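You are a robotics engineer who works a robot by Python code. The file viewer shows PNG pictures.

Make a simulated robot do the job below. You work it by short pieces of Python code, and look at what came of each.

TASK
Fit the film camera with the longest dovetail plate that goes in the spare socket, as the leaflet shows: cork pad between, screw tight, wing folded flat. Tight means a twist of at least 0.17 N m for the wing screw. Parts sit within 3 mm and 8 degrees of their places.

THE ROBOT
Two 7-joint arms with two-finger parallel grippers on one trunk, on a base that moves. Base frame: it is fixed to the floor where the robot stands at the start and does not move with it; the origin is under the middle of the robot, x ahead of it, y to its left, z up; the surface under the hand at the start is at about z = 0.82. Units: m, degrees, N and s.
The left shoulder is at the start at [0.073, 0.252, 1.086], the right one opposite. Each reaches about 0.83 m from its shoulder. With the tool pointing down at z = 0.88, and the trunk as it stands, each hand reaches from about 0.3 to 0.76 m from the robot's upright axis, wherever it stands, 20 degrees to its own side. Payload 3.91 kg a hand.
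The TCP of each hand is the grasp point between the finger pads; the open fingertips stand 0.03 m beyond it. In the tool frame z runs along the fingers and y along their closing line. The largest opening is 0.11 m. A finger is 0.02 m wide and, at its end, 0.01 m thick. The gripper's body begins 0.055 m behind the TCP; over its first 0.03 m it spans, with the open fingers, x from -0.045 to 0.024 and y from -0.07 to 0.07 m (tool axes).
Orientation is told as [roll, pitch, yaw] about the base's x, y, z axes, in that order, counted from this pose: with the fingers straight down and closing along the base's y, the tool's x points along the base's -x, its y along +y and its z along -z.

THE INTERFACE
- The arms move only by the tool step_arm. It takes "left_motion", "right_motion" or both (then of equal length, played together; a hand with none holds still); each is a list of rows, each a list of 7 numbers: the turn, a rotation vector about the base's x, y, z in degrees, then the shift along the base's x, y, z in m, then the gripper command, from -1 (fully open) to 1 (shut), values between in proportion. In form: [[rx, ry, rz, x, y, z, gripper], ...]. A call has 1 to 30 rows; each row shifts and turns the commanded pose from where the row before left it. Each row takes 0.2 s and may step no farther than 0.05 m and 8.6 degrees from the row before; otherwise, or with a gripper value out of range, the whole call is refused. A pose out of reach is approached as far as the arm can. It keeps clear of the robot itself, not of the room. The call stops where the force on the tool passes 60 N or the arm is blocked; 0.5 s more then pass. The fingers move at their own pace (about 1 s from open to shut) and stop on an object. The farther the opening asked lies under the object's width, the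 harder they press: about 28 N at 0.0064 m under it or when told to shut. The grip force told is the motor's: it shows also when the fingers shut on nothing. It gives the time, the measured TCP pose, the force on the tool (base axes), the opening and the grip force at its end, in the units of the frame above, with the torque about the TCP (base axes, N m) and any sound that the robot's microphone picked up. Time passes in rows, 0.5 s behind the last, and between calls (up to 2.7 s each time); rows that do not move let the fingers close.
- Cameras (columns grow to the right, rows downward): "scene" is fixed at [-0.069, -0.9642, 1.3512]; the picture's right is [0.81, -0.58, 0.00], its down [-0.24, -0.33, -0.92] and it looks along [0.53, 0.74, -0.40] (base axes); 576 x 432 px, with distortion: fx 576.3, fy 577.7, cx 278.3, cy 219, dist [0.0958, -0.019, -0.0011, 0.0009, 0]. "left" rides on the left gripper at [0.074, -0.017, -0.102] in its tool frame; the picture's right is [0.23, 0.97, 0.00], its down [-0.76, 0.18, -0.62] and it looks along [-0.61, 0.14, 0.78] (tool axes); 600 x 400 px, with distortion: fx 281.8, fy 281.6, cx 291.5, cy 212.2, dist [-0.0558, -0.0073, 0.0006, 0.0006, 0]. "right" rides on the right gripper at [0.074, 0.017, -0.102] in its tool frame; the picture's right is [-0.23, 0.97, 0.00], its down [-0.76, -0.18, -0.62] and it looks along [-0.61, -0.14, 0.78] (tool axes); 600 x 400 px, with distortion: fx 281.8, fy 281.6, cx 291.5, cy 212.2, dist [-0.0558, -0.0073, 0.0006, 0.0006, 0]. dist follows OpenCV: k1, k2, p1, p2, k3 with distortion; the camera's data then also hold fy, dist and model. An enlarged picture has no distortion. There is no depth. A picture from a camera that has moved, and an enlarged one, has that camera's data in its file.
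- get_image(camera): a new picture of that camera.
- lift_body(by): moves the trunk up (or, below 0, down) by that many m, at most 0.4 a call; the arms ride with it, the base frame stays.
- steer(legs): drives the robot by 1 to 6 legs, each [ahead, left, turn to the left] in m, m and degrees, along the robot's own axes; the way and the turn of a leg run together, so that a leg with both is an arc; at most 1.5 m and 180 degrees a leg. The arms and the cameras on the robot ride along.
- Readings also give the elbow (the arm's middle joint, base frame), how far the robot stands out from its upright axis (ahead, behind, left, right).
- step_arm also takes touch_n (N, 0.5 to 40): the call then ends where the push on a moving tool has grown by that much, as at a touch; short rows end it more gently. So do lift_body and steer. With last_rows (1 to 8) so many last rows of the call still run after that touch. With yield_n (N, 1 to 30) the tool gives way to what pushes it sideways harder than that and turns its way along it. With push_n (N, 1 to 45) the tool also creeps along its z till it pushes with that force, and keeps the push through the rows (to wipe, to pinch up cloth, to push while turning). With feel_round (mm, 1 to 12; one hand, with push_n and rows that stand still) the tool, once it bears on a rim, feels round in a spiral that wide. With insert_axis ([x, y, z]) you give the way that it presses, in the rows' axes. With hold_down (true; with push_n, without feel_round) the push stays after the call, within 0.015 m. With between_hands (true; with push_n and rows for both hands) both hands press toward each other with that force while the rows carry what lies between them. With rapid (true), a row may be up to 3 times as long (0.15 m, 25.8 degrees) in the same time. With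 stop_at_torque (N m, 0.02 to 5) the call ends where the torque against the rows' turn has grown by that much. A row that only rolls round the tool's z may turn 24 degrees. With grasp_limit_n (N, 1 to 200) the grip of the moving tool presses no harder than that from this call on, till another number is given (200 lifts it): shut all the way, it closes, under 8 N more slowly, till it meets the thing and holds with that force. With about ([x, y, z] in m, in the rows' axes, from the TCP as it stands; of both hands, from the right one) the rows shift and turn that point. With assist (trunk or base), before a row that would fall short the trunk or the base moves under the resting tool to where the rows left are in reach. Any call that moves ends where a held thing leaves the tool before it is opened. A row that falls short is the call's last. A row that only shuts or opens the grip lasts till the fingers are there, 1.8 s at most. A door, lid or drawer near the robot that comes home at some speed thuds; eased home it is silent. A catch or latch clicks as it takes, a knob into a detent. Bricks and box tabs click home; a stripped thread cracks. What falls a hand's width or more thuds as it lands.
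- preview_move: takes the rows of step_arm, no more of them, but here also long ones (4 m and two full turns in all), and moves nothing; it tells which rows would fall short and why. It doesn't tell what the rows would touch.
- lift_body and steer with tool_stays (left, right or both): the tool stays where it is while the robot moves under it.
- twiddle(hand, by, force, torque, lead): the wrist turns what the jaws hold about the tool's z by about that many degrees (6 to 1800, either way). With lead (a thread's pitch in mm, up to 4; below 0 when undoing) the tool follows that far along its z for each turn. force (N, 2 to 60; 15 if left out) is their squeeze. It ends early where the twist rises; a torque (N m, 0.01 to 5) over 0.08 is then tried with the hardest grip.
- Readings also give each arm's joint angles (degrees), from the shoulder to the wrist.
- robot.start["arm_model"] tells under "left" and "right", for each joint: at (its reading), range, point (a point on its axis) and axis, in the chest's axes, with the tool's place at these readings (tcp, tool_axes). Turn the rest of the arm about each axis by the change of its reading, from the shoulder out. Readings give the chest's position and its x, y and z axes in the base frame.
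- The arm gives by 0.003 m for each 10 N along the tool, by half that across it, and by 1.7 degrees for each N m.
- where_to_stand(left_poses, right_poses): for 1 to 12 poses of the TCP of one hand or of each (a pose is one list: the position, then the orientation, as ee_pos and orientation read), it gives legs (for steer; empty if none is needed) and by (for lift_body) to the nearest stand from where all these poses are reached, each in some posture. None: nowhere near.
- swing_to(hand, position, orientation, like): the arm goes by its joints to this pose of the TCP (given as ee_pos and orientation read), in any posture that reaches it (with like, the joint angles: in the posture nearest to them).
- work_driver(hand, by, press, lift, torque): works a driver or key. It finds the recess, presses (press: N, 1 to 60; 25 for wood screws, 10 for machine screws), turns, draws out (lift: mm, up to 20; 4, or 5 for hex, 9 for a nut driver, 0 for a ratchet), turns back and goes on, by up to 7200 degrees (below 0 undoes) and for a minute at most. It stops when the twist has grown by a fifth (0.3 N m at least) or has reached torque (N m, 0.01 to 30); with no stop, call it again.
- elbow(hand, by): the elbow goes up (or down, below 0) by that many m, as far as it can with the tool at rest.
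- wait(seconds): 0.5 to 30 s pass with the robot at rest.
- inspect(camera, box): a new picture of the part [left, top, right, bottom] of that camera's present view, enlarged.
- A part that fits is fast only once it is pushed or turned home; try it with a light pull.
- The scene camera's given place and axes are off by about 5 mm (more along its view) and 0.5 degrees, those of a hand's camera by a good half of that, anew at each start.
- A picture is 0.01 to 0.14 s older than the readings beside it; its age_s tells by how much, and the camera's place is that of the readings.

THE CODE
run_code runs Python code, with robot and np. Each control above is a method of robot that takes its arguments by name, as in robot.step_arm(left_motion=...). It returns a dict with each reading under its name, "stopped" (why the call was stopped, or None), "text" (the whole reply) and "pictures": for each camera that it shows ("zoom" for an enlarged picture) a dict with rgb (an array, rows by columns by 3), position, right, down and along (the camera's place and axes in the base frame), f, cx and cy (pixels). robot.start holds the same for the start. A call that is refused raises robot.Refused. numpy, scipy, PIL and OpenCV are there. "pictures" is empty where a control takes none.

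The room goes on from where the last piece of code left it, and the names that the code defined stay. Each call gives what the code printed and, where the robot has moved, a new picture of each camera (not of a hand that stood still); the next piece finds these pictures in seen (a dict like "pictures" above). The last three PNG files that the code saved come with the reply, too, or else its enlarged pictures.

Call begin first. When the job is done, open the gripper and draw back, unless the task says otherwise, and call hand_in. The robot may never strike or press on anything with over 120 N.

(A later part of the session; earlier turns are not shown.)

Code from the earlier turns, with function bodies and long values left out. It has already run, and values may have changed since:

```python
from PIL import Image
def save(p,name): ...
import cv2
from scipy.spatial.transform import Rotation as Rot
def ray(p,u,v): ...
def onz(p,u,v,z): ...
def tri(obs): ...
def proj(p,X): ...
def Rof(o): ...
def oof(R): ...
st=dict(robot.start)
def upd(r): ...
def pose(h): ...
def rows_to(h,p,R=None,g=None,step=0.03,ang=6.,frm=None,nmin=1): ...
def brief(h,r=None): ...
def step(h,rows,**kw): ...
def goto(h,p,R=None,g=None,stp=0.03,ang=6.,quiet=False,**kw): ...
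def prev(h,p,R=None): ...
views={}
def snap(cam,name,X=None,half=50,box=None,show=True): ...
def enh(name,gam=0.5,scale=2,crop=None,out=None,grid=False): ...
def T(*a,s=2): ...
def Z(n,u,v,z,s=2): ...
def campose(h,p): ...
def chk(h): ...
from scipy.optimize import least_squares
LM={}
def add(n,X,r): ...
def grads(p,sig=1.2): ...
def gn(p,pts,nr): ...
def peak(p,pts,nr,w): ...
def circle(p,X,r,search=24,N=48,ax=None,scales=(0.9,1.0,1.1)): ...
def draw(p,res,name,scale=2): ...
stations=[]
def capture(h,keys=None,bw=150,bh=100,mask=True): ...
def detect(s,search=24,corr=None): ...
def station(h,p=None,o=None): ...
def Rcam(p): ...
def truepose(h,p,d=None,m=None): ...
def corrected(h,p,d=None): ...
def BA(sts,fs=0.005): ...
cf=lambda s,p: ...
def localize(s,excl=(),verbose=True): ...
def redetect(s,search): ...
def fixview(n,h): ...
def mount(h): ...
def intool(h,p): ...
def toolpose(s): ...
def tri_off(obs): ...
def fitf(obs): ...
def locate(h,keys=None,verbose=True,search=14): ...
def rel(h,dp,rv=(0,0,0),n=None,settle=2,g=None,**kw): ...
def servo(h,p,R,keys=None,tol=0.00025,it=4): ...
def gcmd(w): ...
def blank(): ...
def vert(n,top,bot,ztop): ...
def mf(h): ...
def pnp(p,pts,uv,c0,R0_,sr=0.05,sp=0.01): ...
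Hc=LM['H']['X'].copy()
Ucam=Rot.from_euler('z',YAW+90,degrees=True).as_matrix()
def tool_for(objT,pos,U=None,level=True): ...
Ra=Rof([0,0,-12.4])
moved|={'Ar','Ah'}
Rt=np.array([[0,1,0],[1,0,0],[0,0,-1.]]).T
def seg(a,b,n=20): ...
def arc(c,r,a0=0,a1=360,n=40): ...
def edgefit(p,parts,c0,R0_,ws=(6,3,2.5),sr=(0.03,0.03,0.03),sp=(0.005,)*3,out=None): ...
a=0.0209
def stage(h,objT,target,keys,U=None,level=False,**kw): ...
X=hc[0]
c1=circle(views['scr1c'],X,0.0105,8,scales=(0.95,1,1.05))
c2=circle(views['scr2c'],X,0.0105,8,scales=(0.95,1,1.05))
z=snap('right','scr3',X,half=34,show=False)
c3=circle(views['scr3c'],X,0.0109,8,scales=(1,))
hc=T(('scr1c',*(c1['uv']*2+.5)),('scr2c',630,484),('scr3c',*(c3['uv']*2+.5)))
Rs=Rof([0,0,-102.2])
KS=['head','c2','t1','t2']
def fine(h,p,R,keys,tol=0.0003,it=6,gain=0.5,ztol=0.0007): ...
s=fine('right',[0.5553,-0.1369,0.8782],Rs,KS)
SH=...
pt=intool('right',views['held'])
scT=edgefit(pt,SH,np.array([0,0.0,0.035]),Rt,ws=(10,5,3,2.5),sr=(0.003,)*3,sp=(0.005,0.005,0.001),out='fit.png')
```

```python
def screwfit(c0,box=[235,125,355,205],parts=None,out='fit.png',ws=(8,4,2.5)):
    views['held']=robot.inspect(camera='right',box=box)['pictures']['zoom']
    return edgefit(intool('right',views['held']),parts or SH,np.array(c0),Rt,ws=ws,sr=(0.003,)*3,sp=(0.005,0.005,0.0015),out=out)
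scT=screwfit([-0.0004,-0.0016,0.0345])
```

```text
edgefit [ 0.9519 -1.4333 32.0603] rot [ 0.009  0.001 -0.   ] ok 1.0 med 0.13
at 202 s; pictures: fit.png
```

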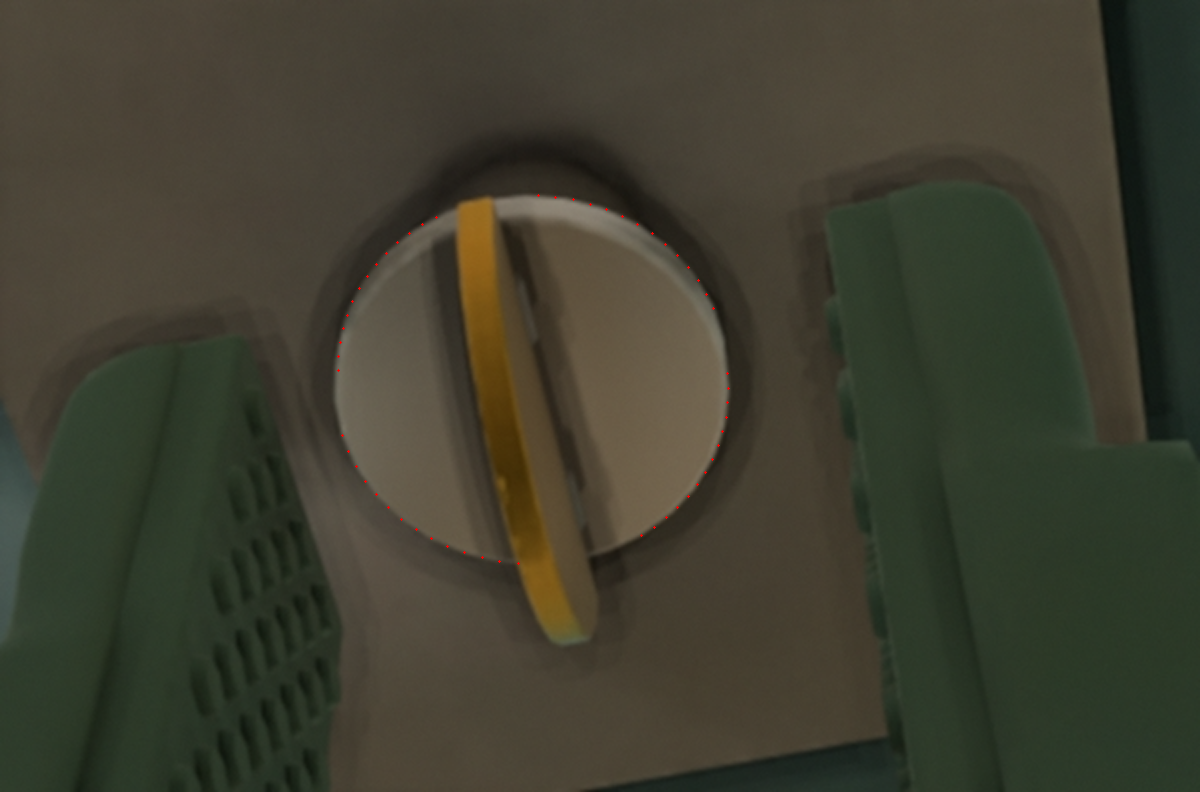

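```python
V=[]
X0=np.array([0.5547,-0.1367,0.8443])
for j,s_ in enumerate(stations):
    if 't1' in s_['obs'] and 'pH' in s_['obs'] and len(s_['obs'])>=4:
        best=None
        for t_ in s_['tiles']:
            p=corrected(s_['h'],t_,s_['d']);u,v=proj(p,X0)[0];m=min(u,v,600-u,396-v)
            if m>45 and (best is None or m>best[0]): best=(m,p)
        if best: V.append((j,best[1]))
print([j for j,_ in V])
def sil(p,x):
    c=x[:3];r_,th=x[3],x[4];d=c-p['position'];az=np.degrees(np.arctan2(d[1],d[0]))
    A_,TA=arc(c,r_,az-85,az+85,30);B_,TB=arc(c-[0,0,th],r_,az+95,az+265,30)
    return np.r_[A_,B_],np.r_[TA,TB]
x=np.r_[X0,0.011,0.0024]
for w in (6,4,2.5,2):
    D=[]
    for j,p in V:
        Pm,Tm=sil(p,x);uv=proj(p,Pm);tg=proj(p,Pm+1e-4*Tm)-uv;nr=np.c_[tg[:,1],-tg[:,0]];nr/=np.linalg.norm(nr,axis=1)[:,None]
        t,m,ok=peak(p,uv,nr,w);D.append((p,uv+t[:,None]*nr,nr,ok&(m>0.008)))
    f=lambda x:np.concatenate([((proj(p,sil(p,x)[0])-e)*nr).sum(1)[ok] for p,e,nr,ok in D])
    sol=least_squares(f,x,x_scale=1e-3,loss='cauchy',f_scale=0.4);x=sol.x;print(x*1000,np.median(np.abs(sol.fun)))
ims=[]
for j,p in V:
    im=np.asarray(p['rgb']).astype('uint8').copy();u,v=proj(p,x[:3])[0].astype(int)
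    im=cv2.copyMakeBorder(im,100,100,100,100,0)[v+10:v+190,u+10:u+190];im=cv2.resize(im,None,fx=2,fy=2)
    for a_,b_ in proj(p,sil(p,x)[0]): cv2.circle(im,(int((a_-u+90+.5)*2),int((b_-v+90+.5)*2)),1,(255,0,0),-1)
    ims.append(im)
Image.fromarray(np.concatenate(ims,1)).save('heads.png')
```

```text
[0, 1, 2, 3, 5, 7]
[ 553.9353 -136.2474  845.0429   10.9264    2.505 ] 0.3023696397520259
[ 553.9551 -136.2675  844.8623   10.9501    2.3191] 0.28592829188054736
[ 553.9439 -136.2542  844.8833   10.9567    2.3094] 0.23795565192477164
[ 553.9386 -136.2527  844.8838   10.9614    2.2973] 0.223554980615835
at 202 s; pictures: none, as the robot has not moved
```

```python
rh=0.01096;th_=0.0023
SH=[arc((0,0,0),rh,180,258,14),arc((0,0,0),rh,292,360,14),arc((0,0,-th_),rh,10,80,14),arc((0,0,-th_),rh,105,170,14)]
LM['head']['X']=x[:3].copy();moved.add('head')
AX=np.array([0.00015,0.0006,0])
def headfit(z,guess,parts=None,box=[235,125,355,205],out='fit.png',sz=0.0006):
    views['held']=robot.inspect(camera='right',box=box)['pictures']['zoom'];p=intool('right',views['held']);parts=parts or SH
    Pm=np.concatenate([a_ for a_,b_ in parts]);Tm=np.concatenate([b_ for a_,b_ in parts]);best=(-1,)
    for dx in np.arange(-0.003,0.0031,0.0002):
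        for dy in np.arange(-0.003,0.0031,0.0002):
            c=np.array([guess[0]+dx,guess[1]+dy,z]);uv=proj(p,c+Pm@Rt.T);tg=proj(p,c+(Pm+1e-4*Tm)@Rt.T)-uv;nr=np.c_[tg[:,1],-tg[:,0]];nr/=np.linalg.norm(nr,axis=1)[:,None]
            sc=np.sqrt(gn(p,uv,nr)).mean()
            if sc>best[0]: best=(sc,c)
    return edgefit(p,parts,best[1],Rt,ws=(4,2.5,2),sr=(0.003,)*3,sp=(0.005,0.005,sz),out=out)[0]
c=headfit(0.033,[0.0005,-0.0015])
for i in range(7):
    e=(c-AX)*[1,1,0]
    if np.linalg.norm(e)<0.00035: break
    d=pose('right')[1]@e*(0.8 if np.linalg.norm(e)>0.0015 else 0.5);rel('right',d,n=2)
    c=headfit(c[2],AX)
```

```text
edgefit [ 0.6804 -1.5084 32.6181] rot [ 0.0128 -0.0107  0.    ] ok 1.0 med 0.14
edgefit [-0.3335  0.6985 31.3606] rot [ 0.02   -0.0392  0.    ] ok 1.0 med 0.16
edgefit [ 0.6815  1.268  32.0116] rot [ 0.0024  0.0143 -0.    ] ok 1.0 med 0.15
edgefit [ 0.7069  1.1617 32.1089] rot [0.012 0.001 0.   ] ok 1.0 med 0.13
edgefit [ 0.1493 -0.1318 32.0942] rot [ 0.0109 -0.0034  0.    ] ok 1.0 med 0.13
edgefit [ 0.1735 -0.1393 32.1212] rot [ 0.0085 -0.0017  0.    ] ok 1.0 med 0.13
edgefit [ 0.7164  1.1693 32.0876] rot [ 0.0116 -0.0005 -0.    ] ok 1.0 med 0.15
edgefit [-0.1537  0.7213 32.123 ] rot [ 0.0109 -0.0023 -0.    ] ok 1.0 med 0.15
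at 208 s; pictures: scene, fit.png
```

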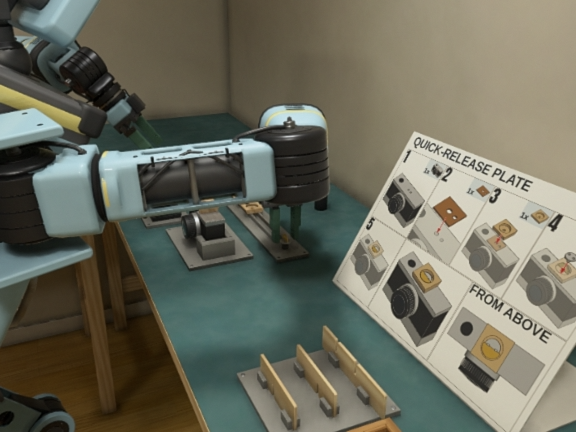

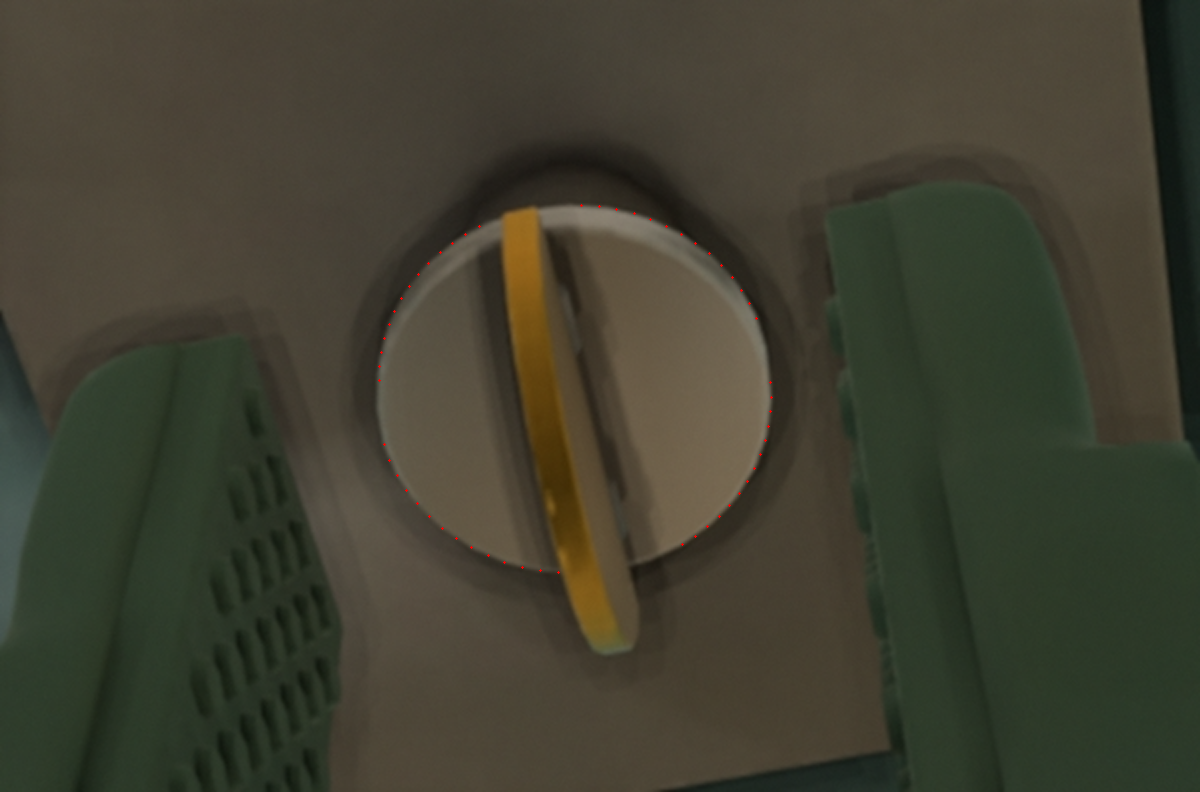

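```python
step('right',[[0,0,0,0,0,0,gcmd(0.008)]]*4,grasp_limit_n=25);brief('right')
step('right',[[0,0,0,0,0,0,1.0]]*5);brief('right');print(mf('right'))
r=step('right',[[0,0,0,0,0,0.002,1.0]]*10,touch_n=6);brief('right');print(mf('right'))
if not st['stopped']: rel('right',[0,0,0.03])
views['held']=robot.inspect(camera='right',box=[235,125,355,205])['pictures']['zoom'];enh('held',0.8)
```

```text
right t 209.5 pos [ 0.5533 -0.1371  0.8775] ori [0.0, -0.2, -102.2] F [0.5, 0.5, -0.7] T [0.0, 0.0, 0.02] open 0.0077 gf 0.1 stopped None
right t 211.1 pos [ 0.5533 -0.1371  0.8775] ori [0.0, -0.2, -102.2] F [0.2, 0.1, 0.4] T [-0.01, 0.0, 0.0] open 0.0009 gf 25.2 stopped None
[-0.06 -0.16  0.07]
right t 214.4 pos [ 0.5529 -0.1369  0.896 ] ori [0.0, -0.2, -102.2] F [0.6, -0.2, -0.2] T [-0.01, 0.02, -0.03] open 0.0009 gf 25.5 stopped None
[ 0.48 -0.24 -0.52]
at 216 s; pictures: scene, right, held_e.png
```

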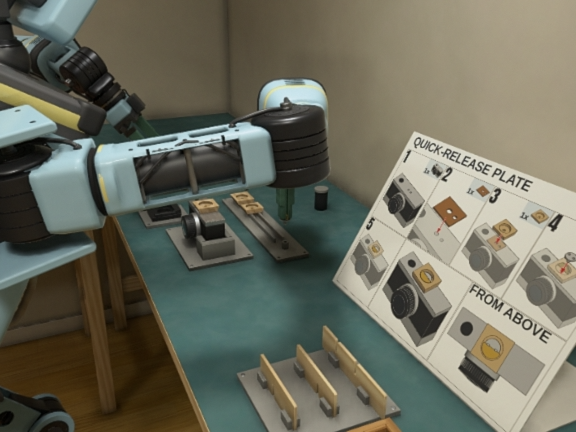

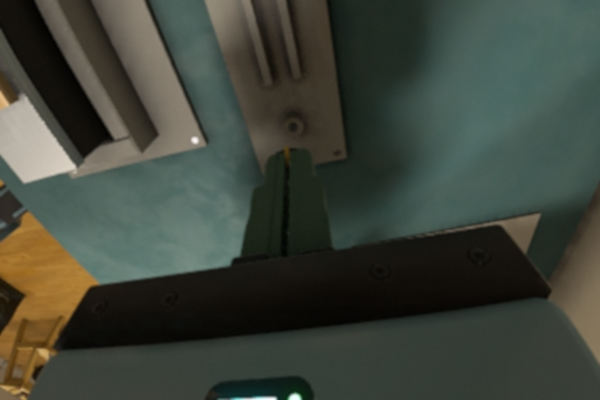

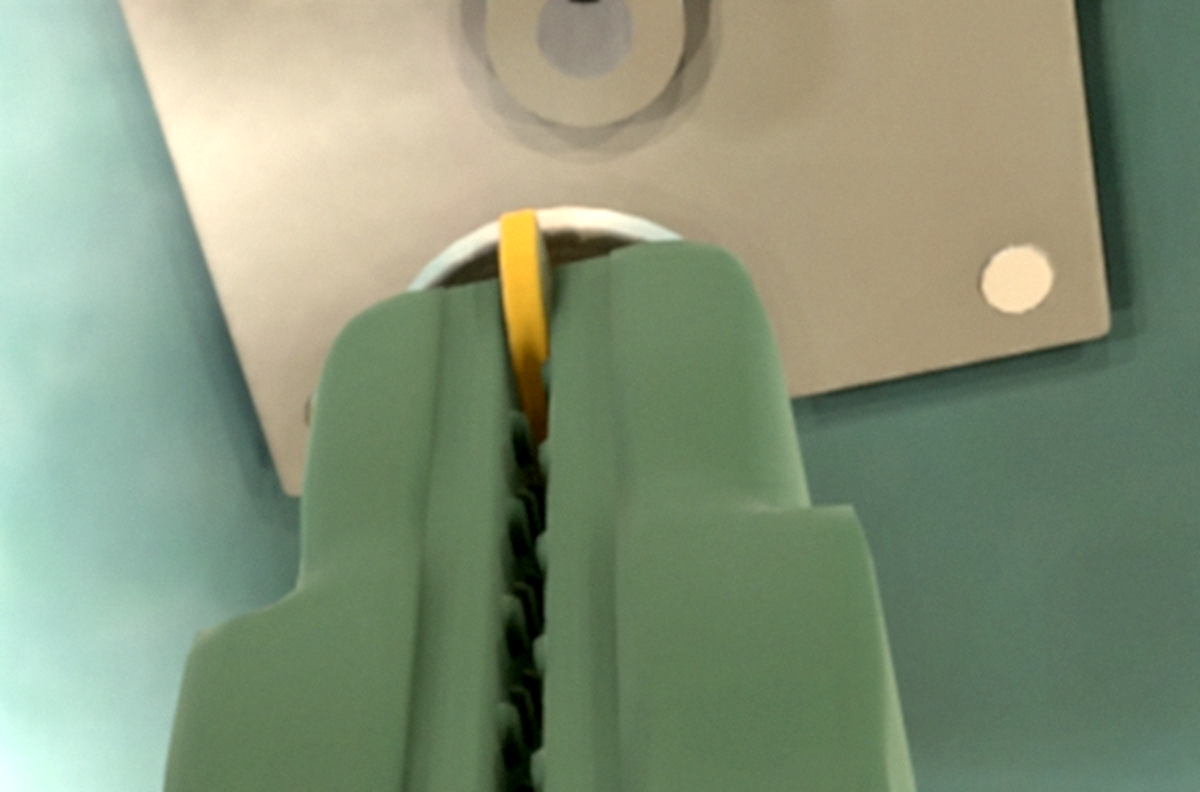

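```python
goto('right',[0.555,-0.12,0.99],Rs,stp=0.02)
Rv=Rof([0,0,-33])
prev('right',[0.56,0.06,1.01],Rv)
goto('right',[0.56,0.06,1.01],Rv,stp=0.02,ang=5)
p_,R_=pose('right');X=p_+R_@[0,0,0.035]
sl=locate('left',verbose=True);sr_=locate('right')
z=snap('left','shank',X,half=33,show=False);views['shankc']=corrected('left',z,sl['d']);enh('shank',0.7)
```

```text
right t 217.5 pos [ 0.5557 -0.1188  0.9892] ori [0.0, -0.2, -101.8] F [0.7, -0.5, 0.5] T [-0.01, 0.0, -0.02] open 0.0009 gf 25.8 stopped None
every row is in reach
right t 220.6 pos [0.5615 0.0583 1.0104] ori [0.0, 0.2, -33.0] F [-0.6, -0.7, 0.1] T [-0.02, 0.0, -0.02] open 0.0009 gf 26.3 stopped None
loc d [ 0.2545 -0.4324  1.1343  1.1891  0.0662 -1.0348] {'dot': 0.5, 't4': 2.7, 'c4': 0.4, 'Br': 0.5, 'Cr': 0.3, 'Bh': 0.4, 'Ch': 0.1, 's4': 0.7}
tool by landmarks [0.4249 0.1926 0.9943] [ -0.666  -37.6959 -27.7299] reading [0.4267 0.1915 0.9935] [-0.7, -37.6, -27.8]
loc d [-0.5541  0.1226 -0.021   0.992   0.5412 -0.3764] {'c1': 1.2, 'dot': 1.5, 't1': 0.1, 't2': 0.7, 'c2': 0.9, 'c4': 0.4, 'Ch': 3.7, 't4': 2.0, 'Br': 0.8, 'Cr': 0.1}
tool by landmarks [0.5613 0.0581 1.0116] [  0.0298   0.2288 -33.1809] reading [0.5615 0.0583 1.0104] [0.0, 0.2, -33.0]
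at 221 s; pictures: scene, right, shank_e.png
```

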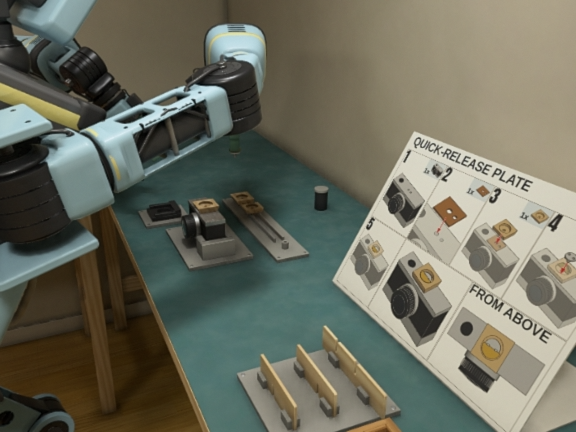

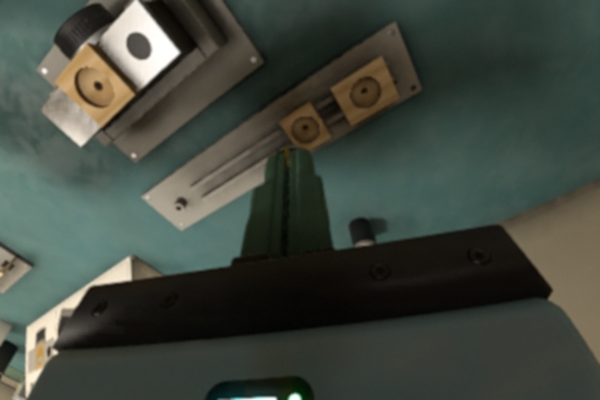

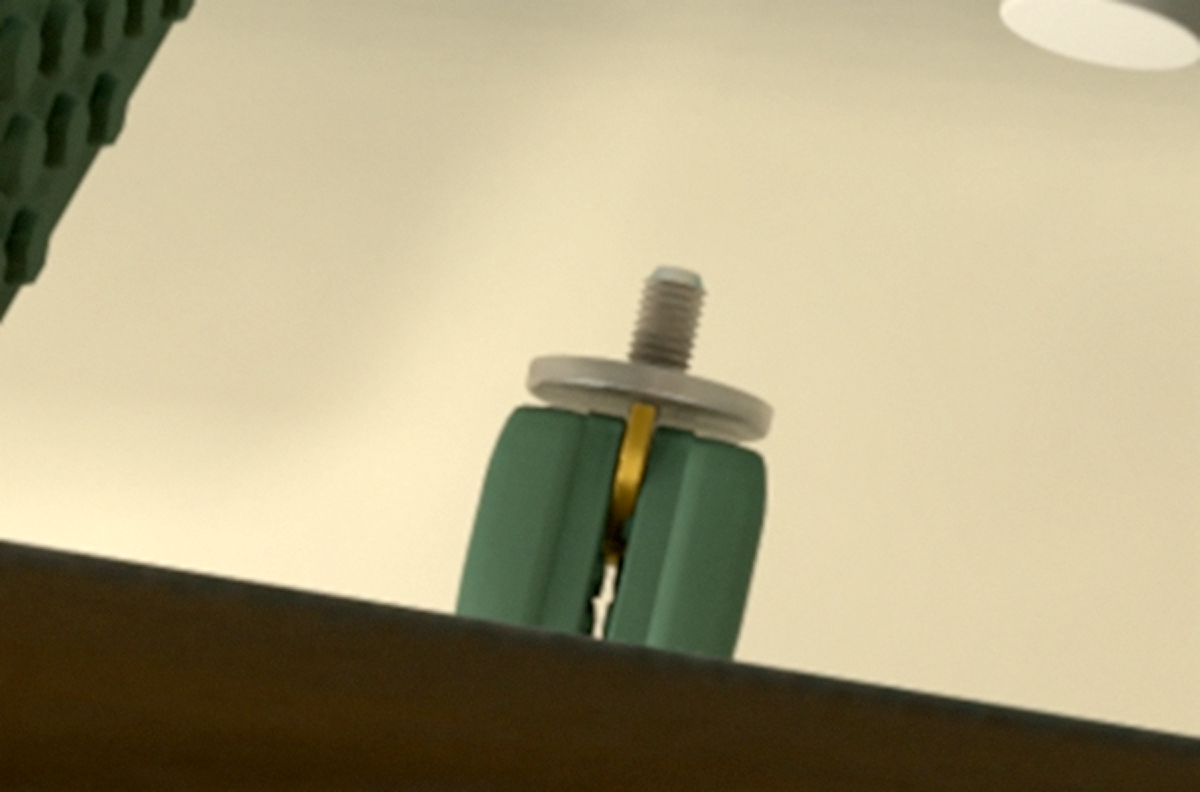

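```python
p_,R_=sr_['tool']
for nm,uv in (('tip',(677,270)),('wing',(644,406))):
    o,d=ray(views['shankc'],(uv[0]+.5)/2-.5,(uv[1]+.5)/2-.5);o=R_.T@(o-p_);d=R_.T@d;x0=0 if nm=='tip' else 0.013;print(nm,(o+d*(x0-o[0])/d[0])*1000)
tipT=np.array([-0.00015,0.0006,0.045])
HOLE=np.array([Hc[0],Hc[1]-0.0002,0.9071])
R0s=Rof([0,0,47.55])
tp=HOLE+[0,0,0.03]-R0s@tipT
prev('right',tp,R0s)
goto('right',[0.50,0.0,1.01],Rof([0,0,0]),stp=0.02)
goto('right',tp,R0s,stp=0.015,ang=5);print(st['right_joint angles'])
s=locate('right');print((s['tool'][0]+s['tool'][1]@tipT-HOLE)*1000)
```

```text
tip [ 0.      0.673  45.4199]
wing [13.      0.8309 30.2088]
every row is in reach
right t 222.2 pos [ 0.4998 -0.0007  1.0112] ori [-0.3, -0.2, -0.3] F [0.1, 0.3, 0.3] T [-0.02, 0.0, -0.02] open 0.0009 gf 25.1 stopped None
right t 224.5 pos [ 0.4434 -0.0188  0.9806] ori [0.2, 0.1, 47.9] F [-0.4, 0.4, 0.1] T [0.0, 0.03, 0.03] open 0.0009 gf 25.2 stopped None
[126.2, 17.2, -83.1, 103.2, -82.2, 97.0, -140.9]
loc d [-0.0765  0.0668 -0.4302 -0.7188 -0.8015 -3.52  ] {'t1': 0.3, 't2': 0.5, 'c2': 1.3, 's3': 2.6, 'c3': 0.6, 'dot': 2.5, 's2': 0.2, 's1': 0.0}
tool by landmarks [ 0.4441 -0.0191  0.9812] [ 0.2644  0.105  47.6759] reading [ 0.4434 -0.0188  0.9806] [0.2, 0.1, 47.9]
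[ 1.7118  1.2558 29.1109]
at 224 s; pictures: scene, right, 661_zoom.png, 662_zoom.png, 663_zoom.png
```

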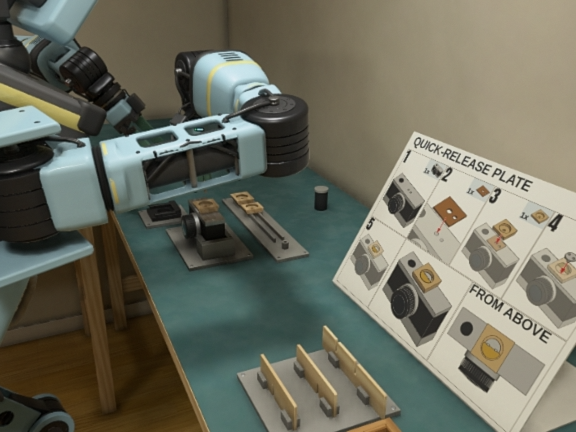

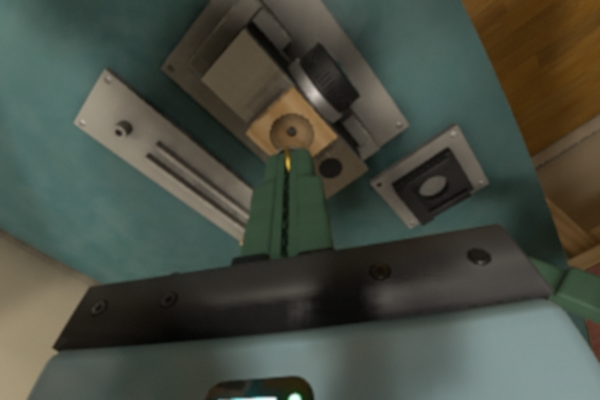

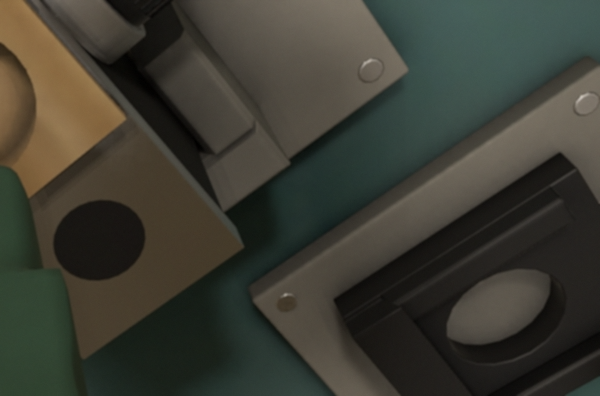

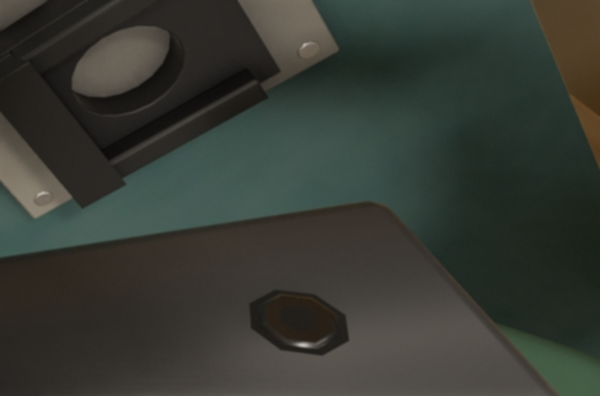

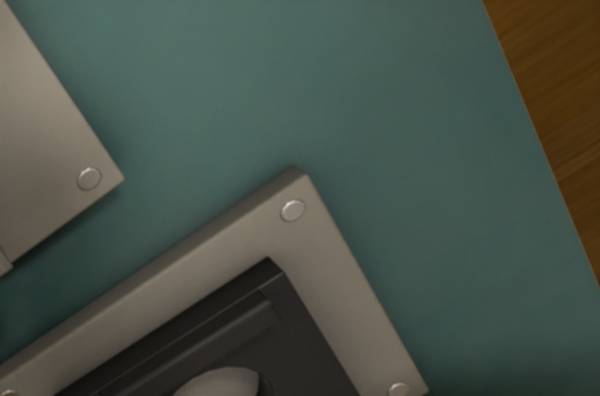

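```python
FING=np.array([(266,156),(274,145),(303,142),(312,158),(315,176),(324,177),(334,252),(241,260),(251,188),(263,181)],np.float32)
def platefit(s,guess,out='fit.png',poly=FING,box=[215,85,365,185]):
    """plate pose in the right tool frame"""
    p_,R_=s['tool'];c0=R_.T@(guess-p_);U0=R_.T@Ucam
    u,v=proj(intool('right',s['full']),c0)[0];box=[int(u-75),int(v-52),int(u+75),int(v+48)]
    z=robot.inspect(camera='right',box=box)['pictures']['zoom'];p=intool('right',z);views['held']=z
    parts=[];cam=U0.T@(mount('right')[0]-c0)
    for n_,e_ in (((0,-1),((-a+.001,-a),(a-.001,-a))),((0,1),((-a+.001,a),(a-.001,a))),((-1,0),((-a,a-.001),(-a,-a+.001))),((1,0),((a,a-.001),(a,-a+.001)))):
        parts.append(seg((*e_[0],0),(*e_[1],0),24))
    parts+=[arc((0,0,0),0.01435,n=60),arc((0,0,-0.0054),0.0033,n=20)]
    P2=[]
    for Pm,Tm in parts:
        uv=proj(intool('right',s['full']),c0+Pm@U0.T);k=np.array([cv2.pointPolygonTest(poly,(float(x_),float(y_)),True)<-1.5 for x_,y_ in uv]);P2.append((Pm[k],Tm[k]))
    return edgefit(p,P2,c0,U0,ws=(6,3,2),sr=(0.002,0.002,0.02),sp=(0.003,0.003,0.0004),out=out)
KD=['t1','t2','c2','c3','s1','s2','dot','c4','c1','s3']
PW=np.array([Hc[0],Hc[1]-0.0002,0.9125])
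def tipoff():
    s=locate('right',KD,verbose=False);c,U=platefit(s,PW);hole=c+U@[0,0,-0.0054];e=s['tool'][1]@(tipT-hole)
    print('tip-hole (mm)',e*1000,' by landmarks',(s['tool'][0]+s['tool'][1]@tipT-HOLE)*1000,oof(s['tool'][1]));return e,s
tipT=np.array([-0.00015,0.00063,0.0452])
e,s=tipoff()
rel('right',-e+[0,0,0.010],Rot.from_matrix(R0s@s['tool'][1].T).as_rotvec(degrees=True),n=5)
e,s=tipoff()
rel('right',-e*[0.6,0.6,1]+[0,0,0.003],n=4)
e,s=tipoff()
z=snap('left','side',PW,half=33,show=False);enh('side',0.7)
```

```text
edgefit [ 1.85    1.0123 67.9468] rot [ 0.0294 -0.0252 -0.2355] ok 0.98 med 0.35
tip-hole (mm) [ 1.7331  1.1822 28.1409]  by landmarks [ 1.6801  1.3102 28.9639] [ 0.2659  0.1096 47.6696]
edgefit [-0.8411  1.3565 50.6269] rot [ 0.0291 -0.0209 -0.2366] ok 0.91 med 0.28
tip-hole (mm) [ 0.0817 -0.9901 10.8285]  by landmarks [-0.1301 -0.6803 11.6314] [ 0.0548  0.1914 47.5097]
edgefit [ 0.5656  0.8854 42.8962] rot [ 0.0189 -0.0129 -0.22  ] ok 0.92 med 0.21
tip-hole (mm) [0.6723 0.3493 3.096 ]  by landmarks [0.5739 0.2486 3.6129] [-0.1727  0.0752 47.5754]
at 227 s; pictures: scene, right, fit.png, side_e.png
```

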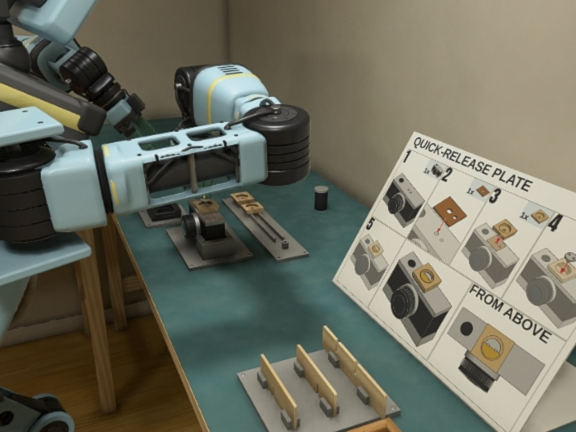

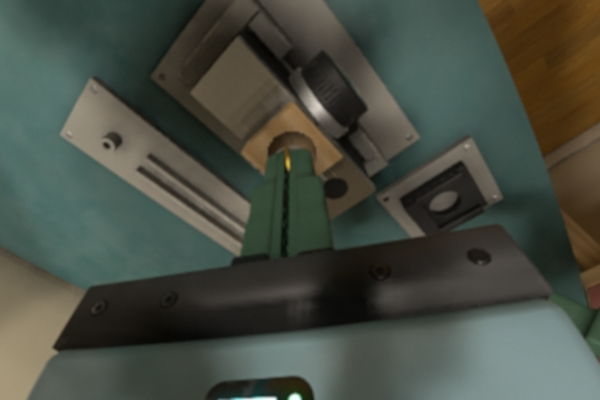

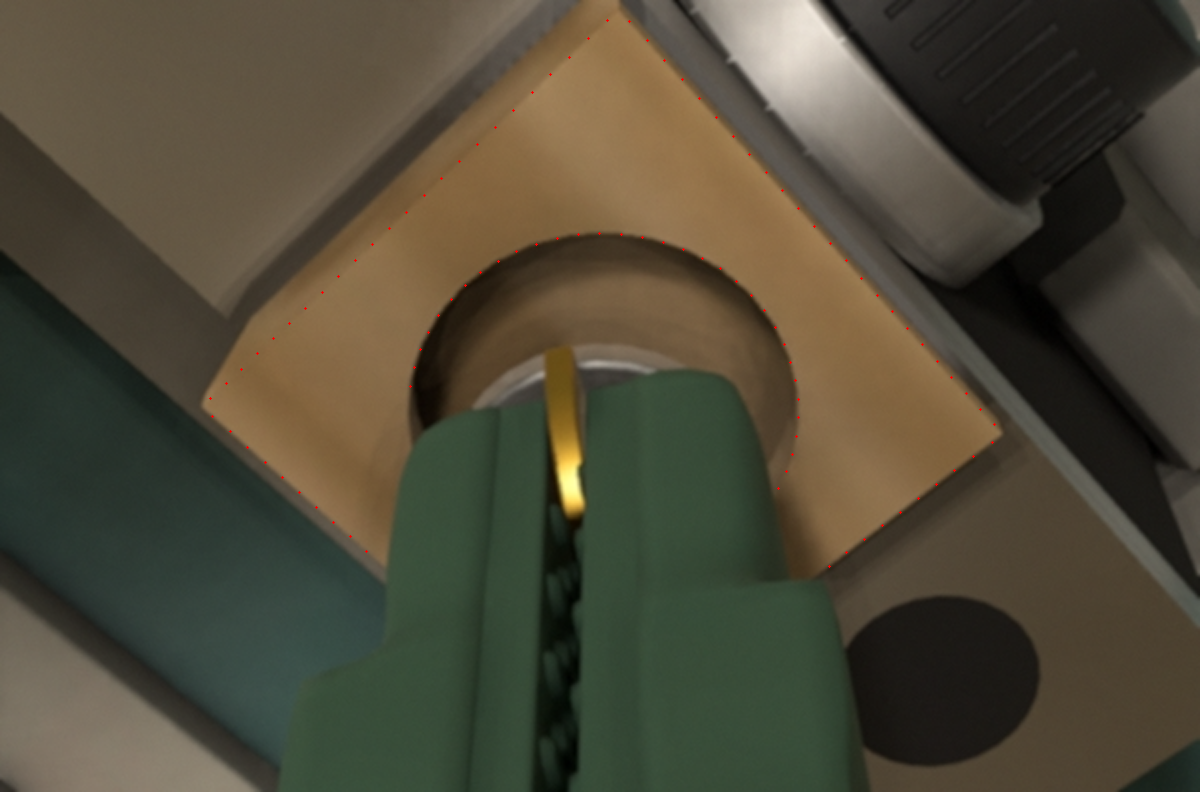

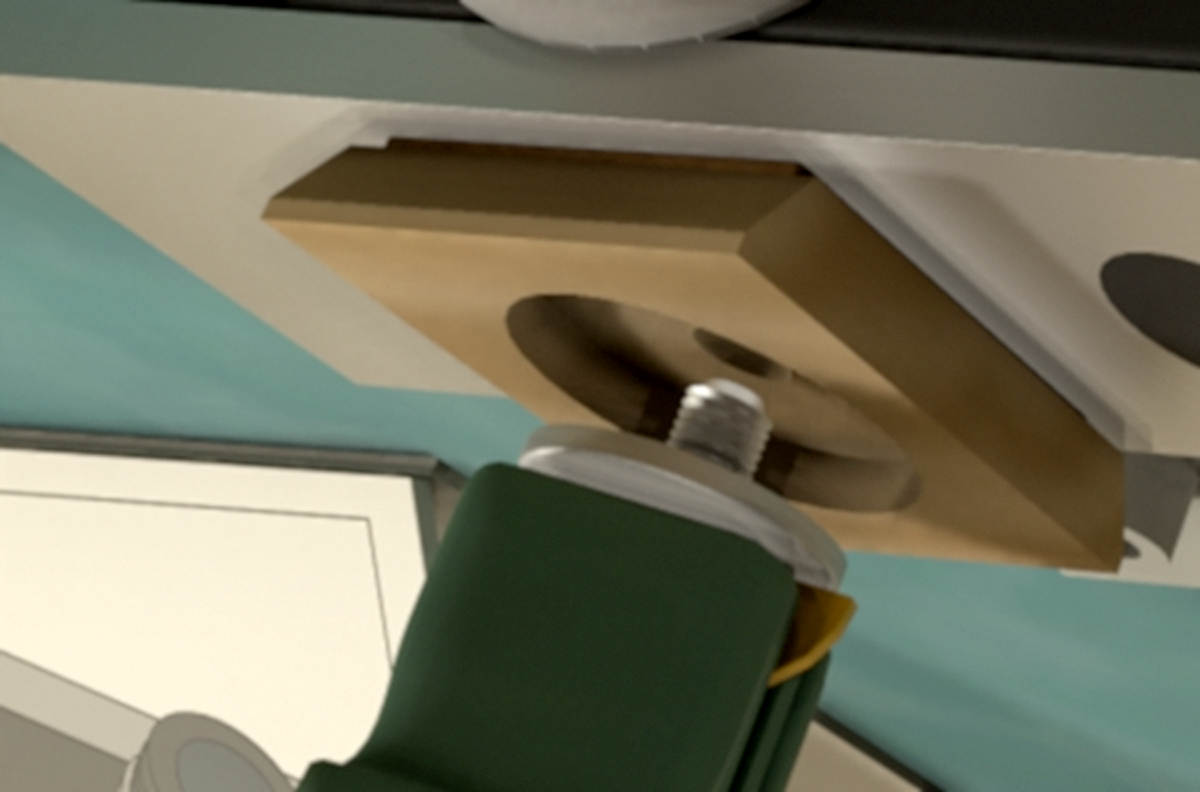

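```python
rel('right',[-0.0004,-0.0002,-0.0015],n=3)
e,s=tipoff()
lat=-e[:2]*0.5
r=step('right',[[0,0,0,lat[0]/3,lat[1]/3,-0.0005,1.0]]*3+[[0,0,0,0,0,-0.0006,1.0]]*17,touch_n=2.0);brief('right');print(mf('right'))
e,s=tipoff()
z=snap('left','side',PW,half=33,show=False);enh('side',0.7)
```

```text
edgefit [ 0.5146  0.8262 41.9131] rot [ 0.0417 -0.0072 -0.2467] ok 0.93 med 0.23
tip-hole (mm) [0.5933 0.3426 2.1118]  by landmarks [0.5002 0.6977 2.6865] [-0.2476  0.1874 47.5516]
STOPPED stopped in row 17 (right hand): the force on the tool changed by as much as was asked; the commanded pose now lies on the row's line, as far along as the tool got
right t 232.3 pos [ 0.44   -0.019   0.9445] ori [-0.2, 0.0, 47.6] F [0.3, -1.7, -1.8] T [0.06, -0.05, 0.03] open 0.0009 gf 25.1 stopped stopped in row 17 (right hand): the force on the tool changed by as much as was asked; the commanded pose now lies on the row's line, as far along as the tool got
[ 0.02 -0.95 -2.32]
edgefit [ 0.631   0.7234 32.2188] rot [ 0.0395 -0.0057 -0.3955] ok 0.86 med 0.14
tip-hole (mm) [ 0.6072  0.4395 -7.5834]  by landmarks [-0.4294  0.7954 -7.3116] [-0.2714  0.2049 47.54  ]
at 233 s; pictures: scene, right, fit.png, side_e.png
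```

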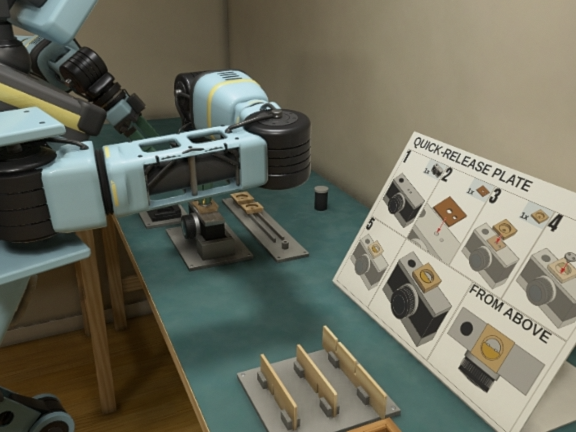

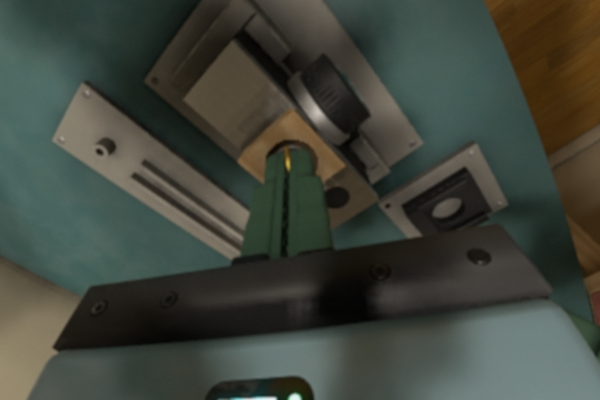

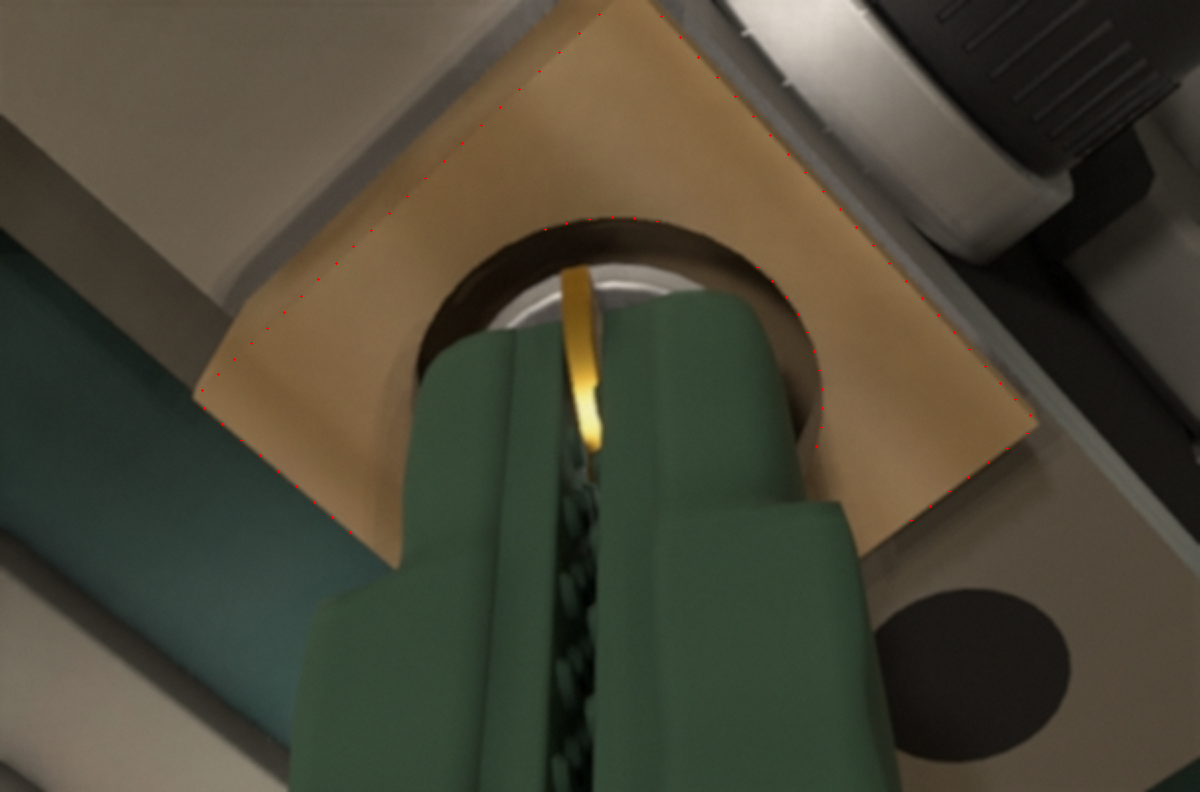

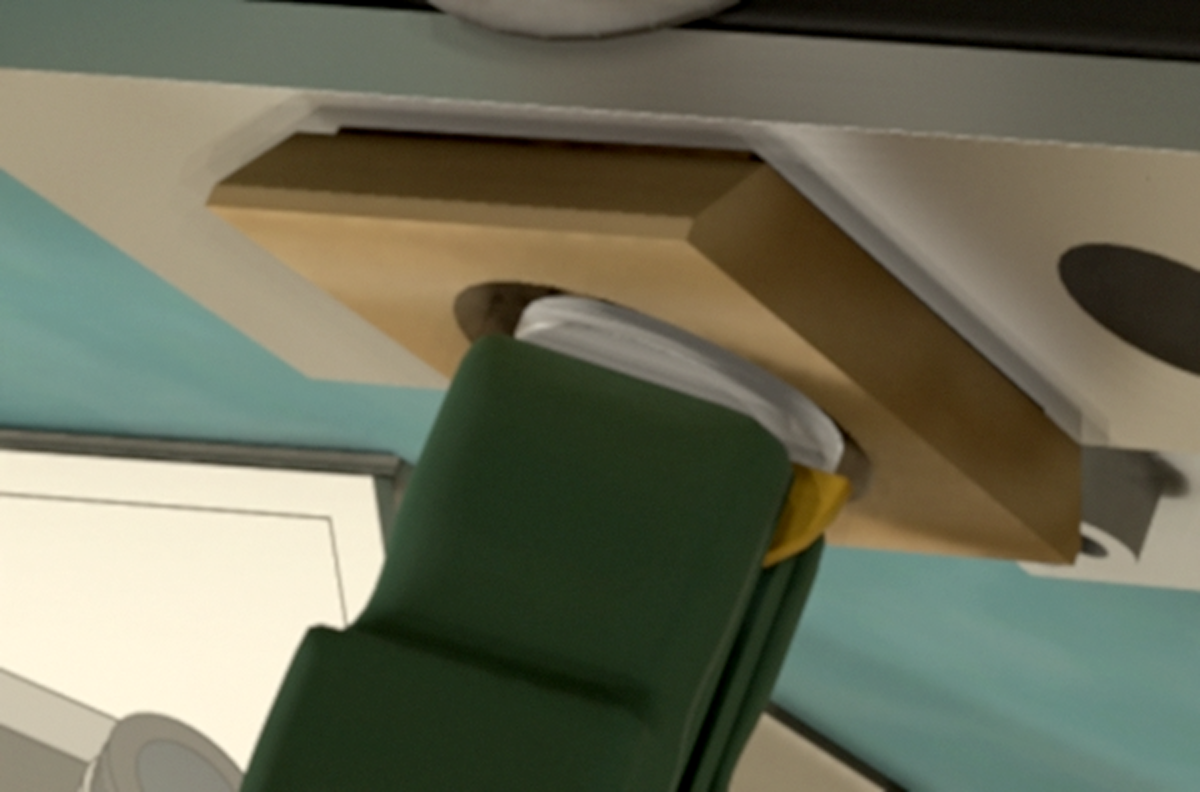

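```python
def ft(h,n=4):
    Ts=[];Fs=[]
    for i in range(n):
        upd(robot.wait(seconds=0.5));Ts.append(st[h+'_ft_torque']);Fs.append(st[h+'_mean force'] if h+'_mean force' in st else st[h+'_force'])
    return np.mean(Fs,0),np.mean(Ts,0)
turned=0.
def turn(deg,per=7.5,lead=0.0012,dz=0.,dxy=(0,0),stop=0.12):
    global turned
    n=int(round(deg/per));y0=st['right_orientation'][2]
    r=step('right',[[0,0,-deg/n,dxy[0]/n,dxy[1]/n,(-lead*deg/360+dz)/n,1.0]]*n,stop_at_torque=stop)
    dy=(y0-st['right_orientation'][2]+20)%360-20;turned+=dy
    T0=st['right_ft_torque'];stp=st['stopped'];snd=[l for l in r['text'].split('\n') if 'sound' in l or 'heard' in l]
    F,T_=ft('right',2)
    print('turned',round(dy,1),'total',round(turned,1),'pos',st['right_ee_pos'],'ori',st['right_orientation'],'F',F.round(1),'T',T0,T_.round(3),'j7',st['right_joint angles'][6],'open',st['right_opening'],snd)
    return stp,F,T_
print(ft('right'))
stp,F,T_=turn(45,dz=-0.0006,dxy=(0,-0.0002))
stp,F,T_=turn(45)
z=snap('left','side',PW,half=33,show=False);enh('side',0.7)
```

```text
(array([ 0.0775, -1.0675, -2.7175]), array([ 0.0525, -0.04  ,  0.    ]))
turned 45.3 total 45.3 pos [0.4404, -0.0187, 0.9443] ori [0.0, -0.1, 2.5] F [-0.1  0.2  0. ] T [-0.01, -0.02, 0.03] [ 0.   -0.02 -0.02] j7 -94.9 open 0.0009 []
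turned 45.1 total 90.4 pos [0.4402, -0.0192, 0.9441] ori [0.1, -0.1, -42.4] F [ 0.3  0.5 -0.2] T [0.03, 0.01, -0.01] [ 0.   -0.04 -0.02] j7 -50.1 open 0.0009 []
at 240 s; pictures: scene, right, side_e.png
```

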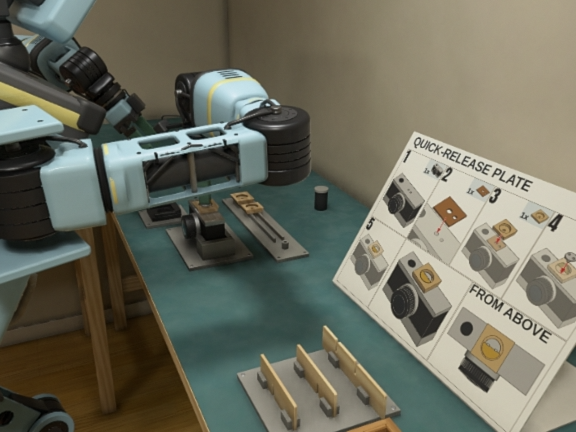

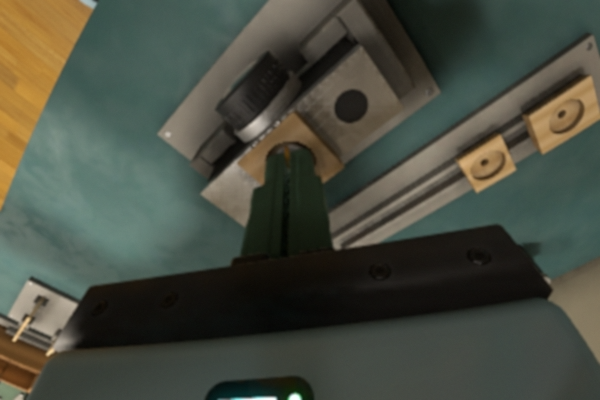

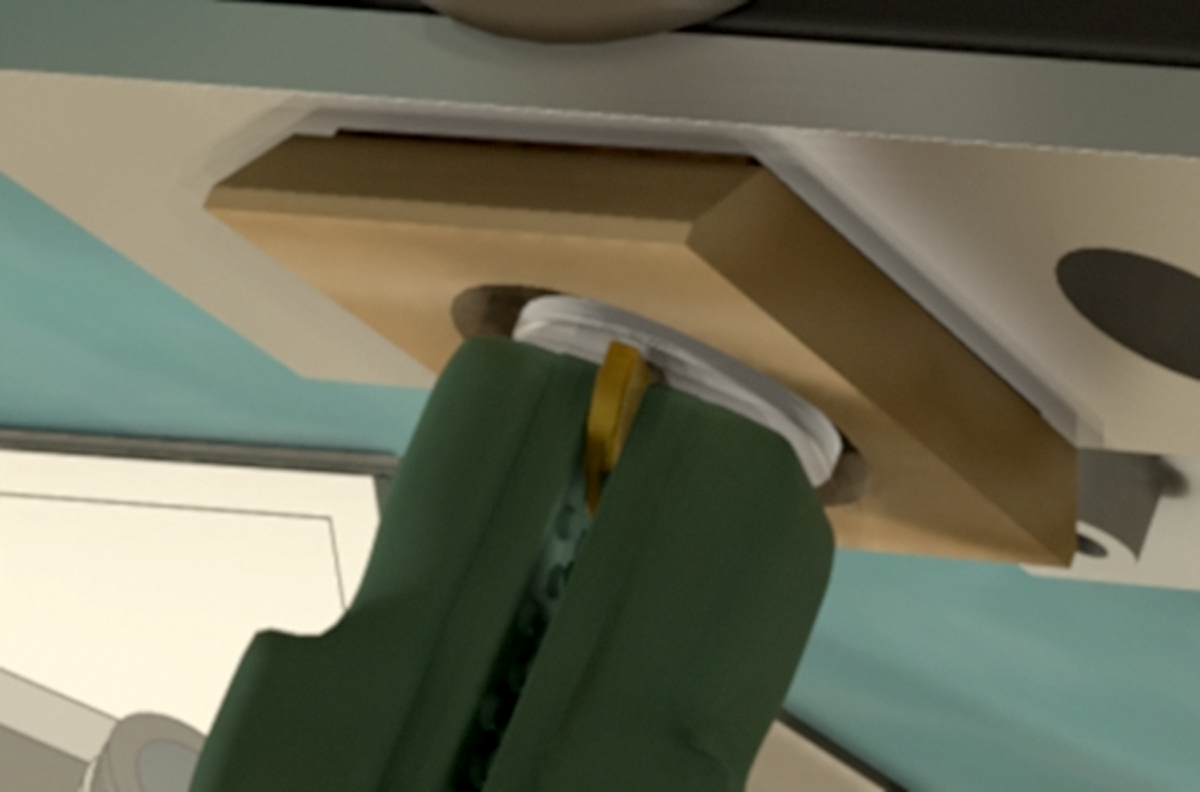

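```python
stp,F,T_=turn(75,dz=-0.0003)
if not stp: stp,F,T_=turn(75)
z=snap('left','side',PW,half=33,show=False);enh('side',0.7)
z0=st['right_ee_pos'][2]
rel('right',[0,0,0.0008],n=2);print('pull',ft('right',2),st['right_ee_pos'])
rel('right',[0,0,-0.0008],n=2);print('back',ft('right',2),st['right_ee_pos'])
```

```text
turned 75.3 total 165.7 pos [0.4402, -0.0204, 0.9453] ori [0.2, -0.1, -117.6] F [0.1 0.4 0.1] T [0.0, 0.0, 0.05] [ 0.01   0.005 -0.005] j7 24.8 open 0.0009 []
turned 74.8 total 240.5 pos [0.4401, -0.0205, 0.9451] ori [-0.2, 0.1, 167.7] F [ 1.5 -1.5  2.6] T [-0.09, -0.05, 0.04] [-0.03  -0.045  0.005] j7 99.4 open 0.0009 []
pull (array([ 1.46 ,  1.615, -0.135]), array([ 0.025, -0.03 , -0.005])) [0.4399, -0.0209, 0.9451]
back (array([0.28 , 0.015, 0.14 ]), array([-0.005,  0.04 ,  0.025])) [0.4417, -0.0204, 0.9438]
at 251 s; pictures: scene, right, side_e.png
```

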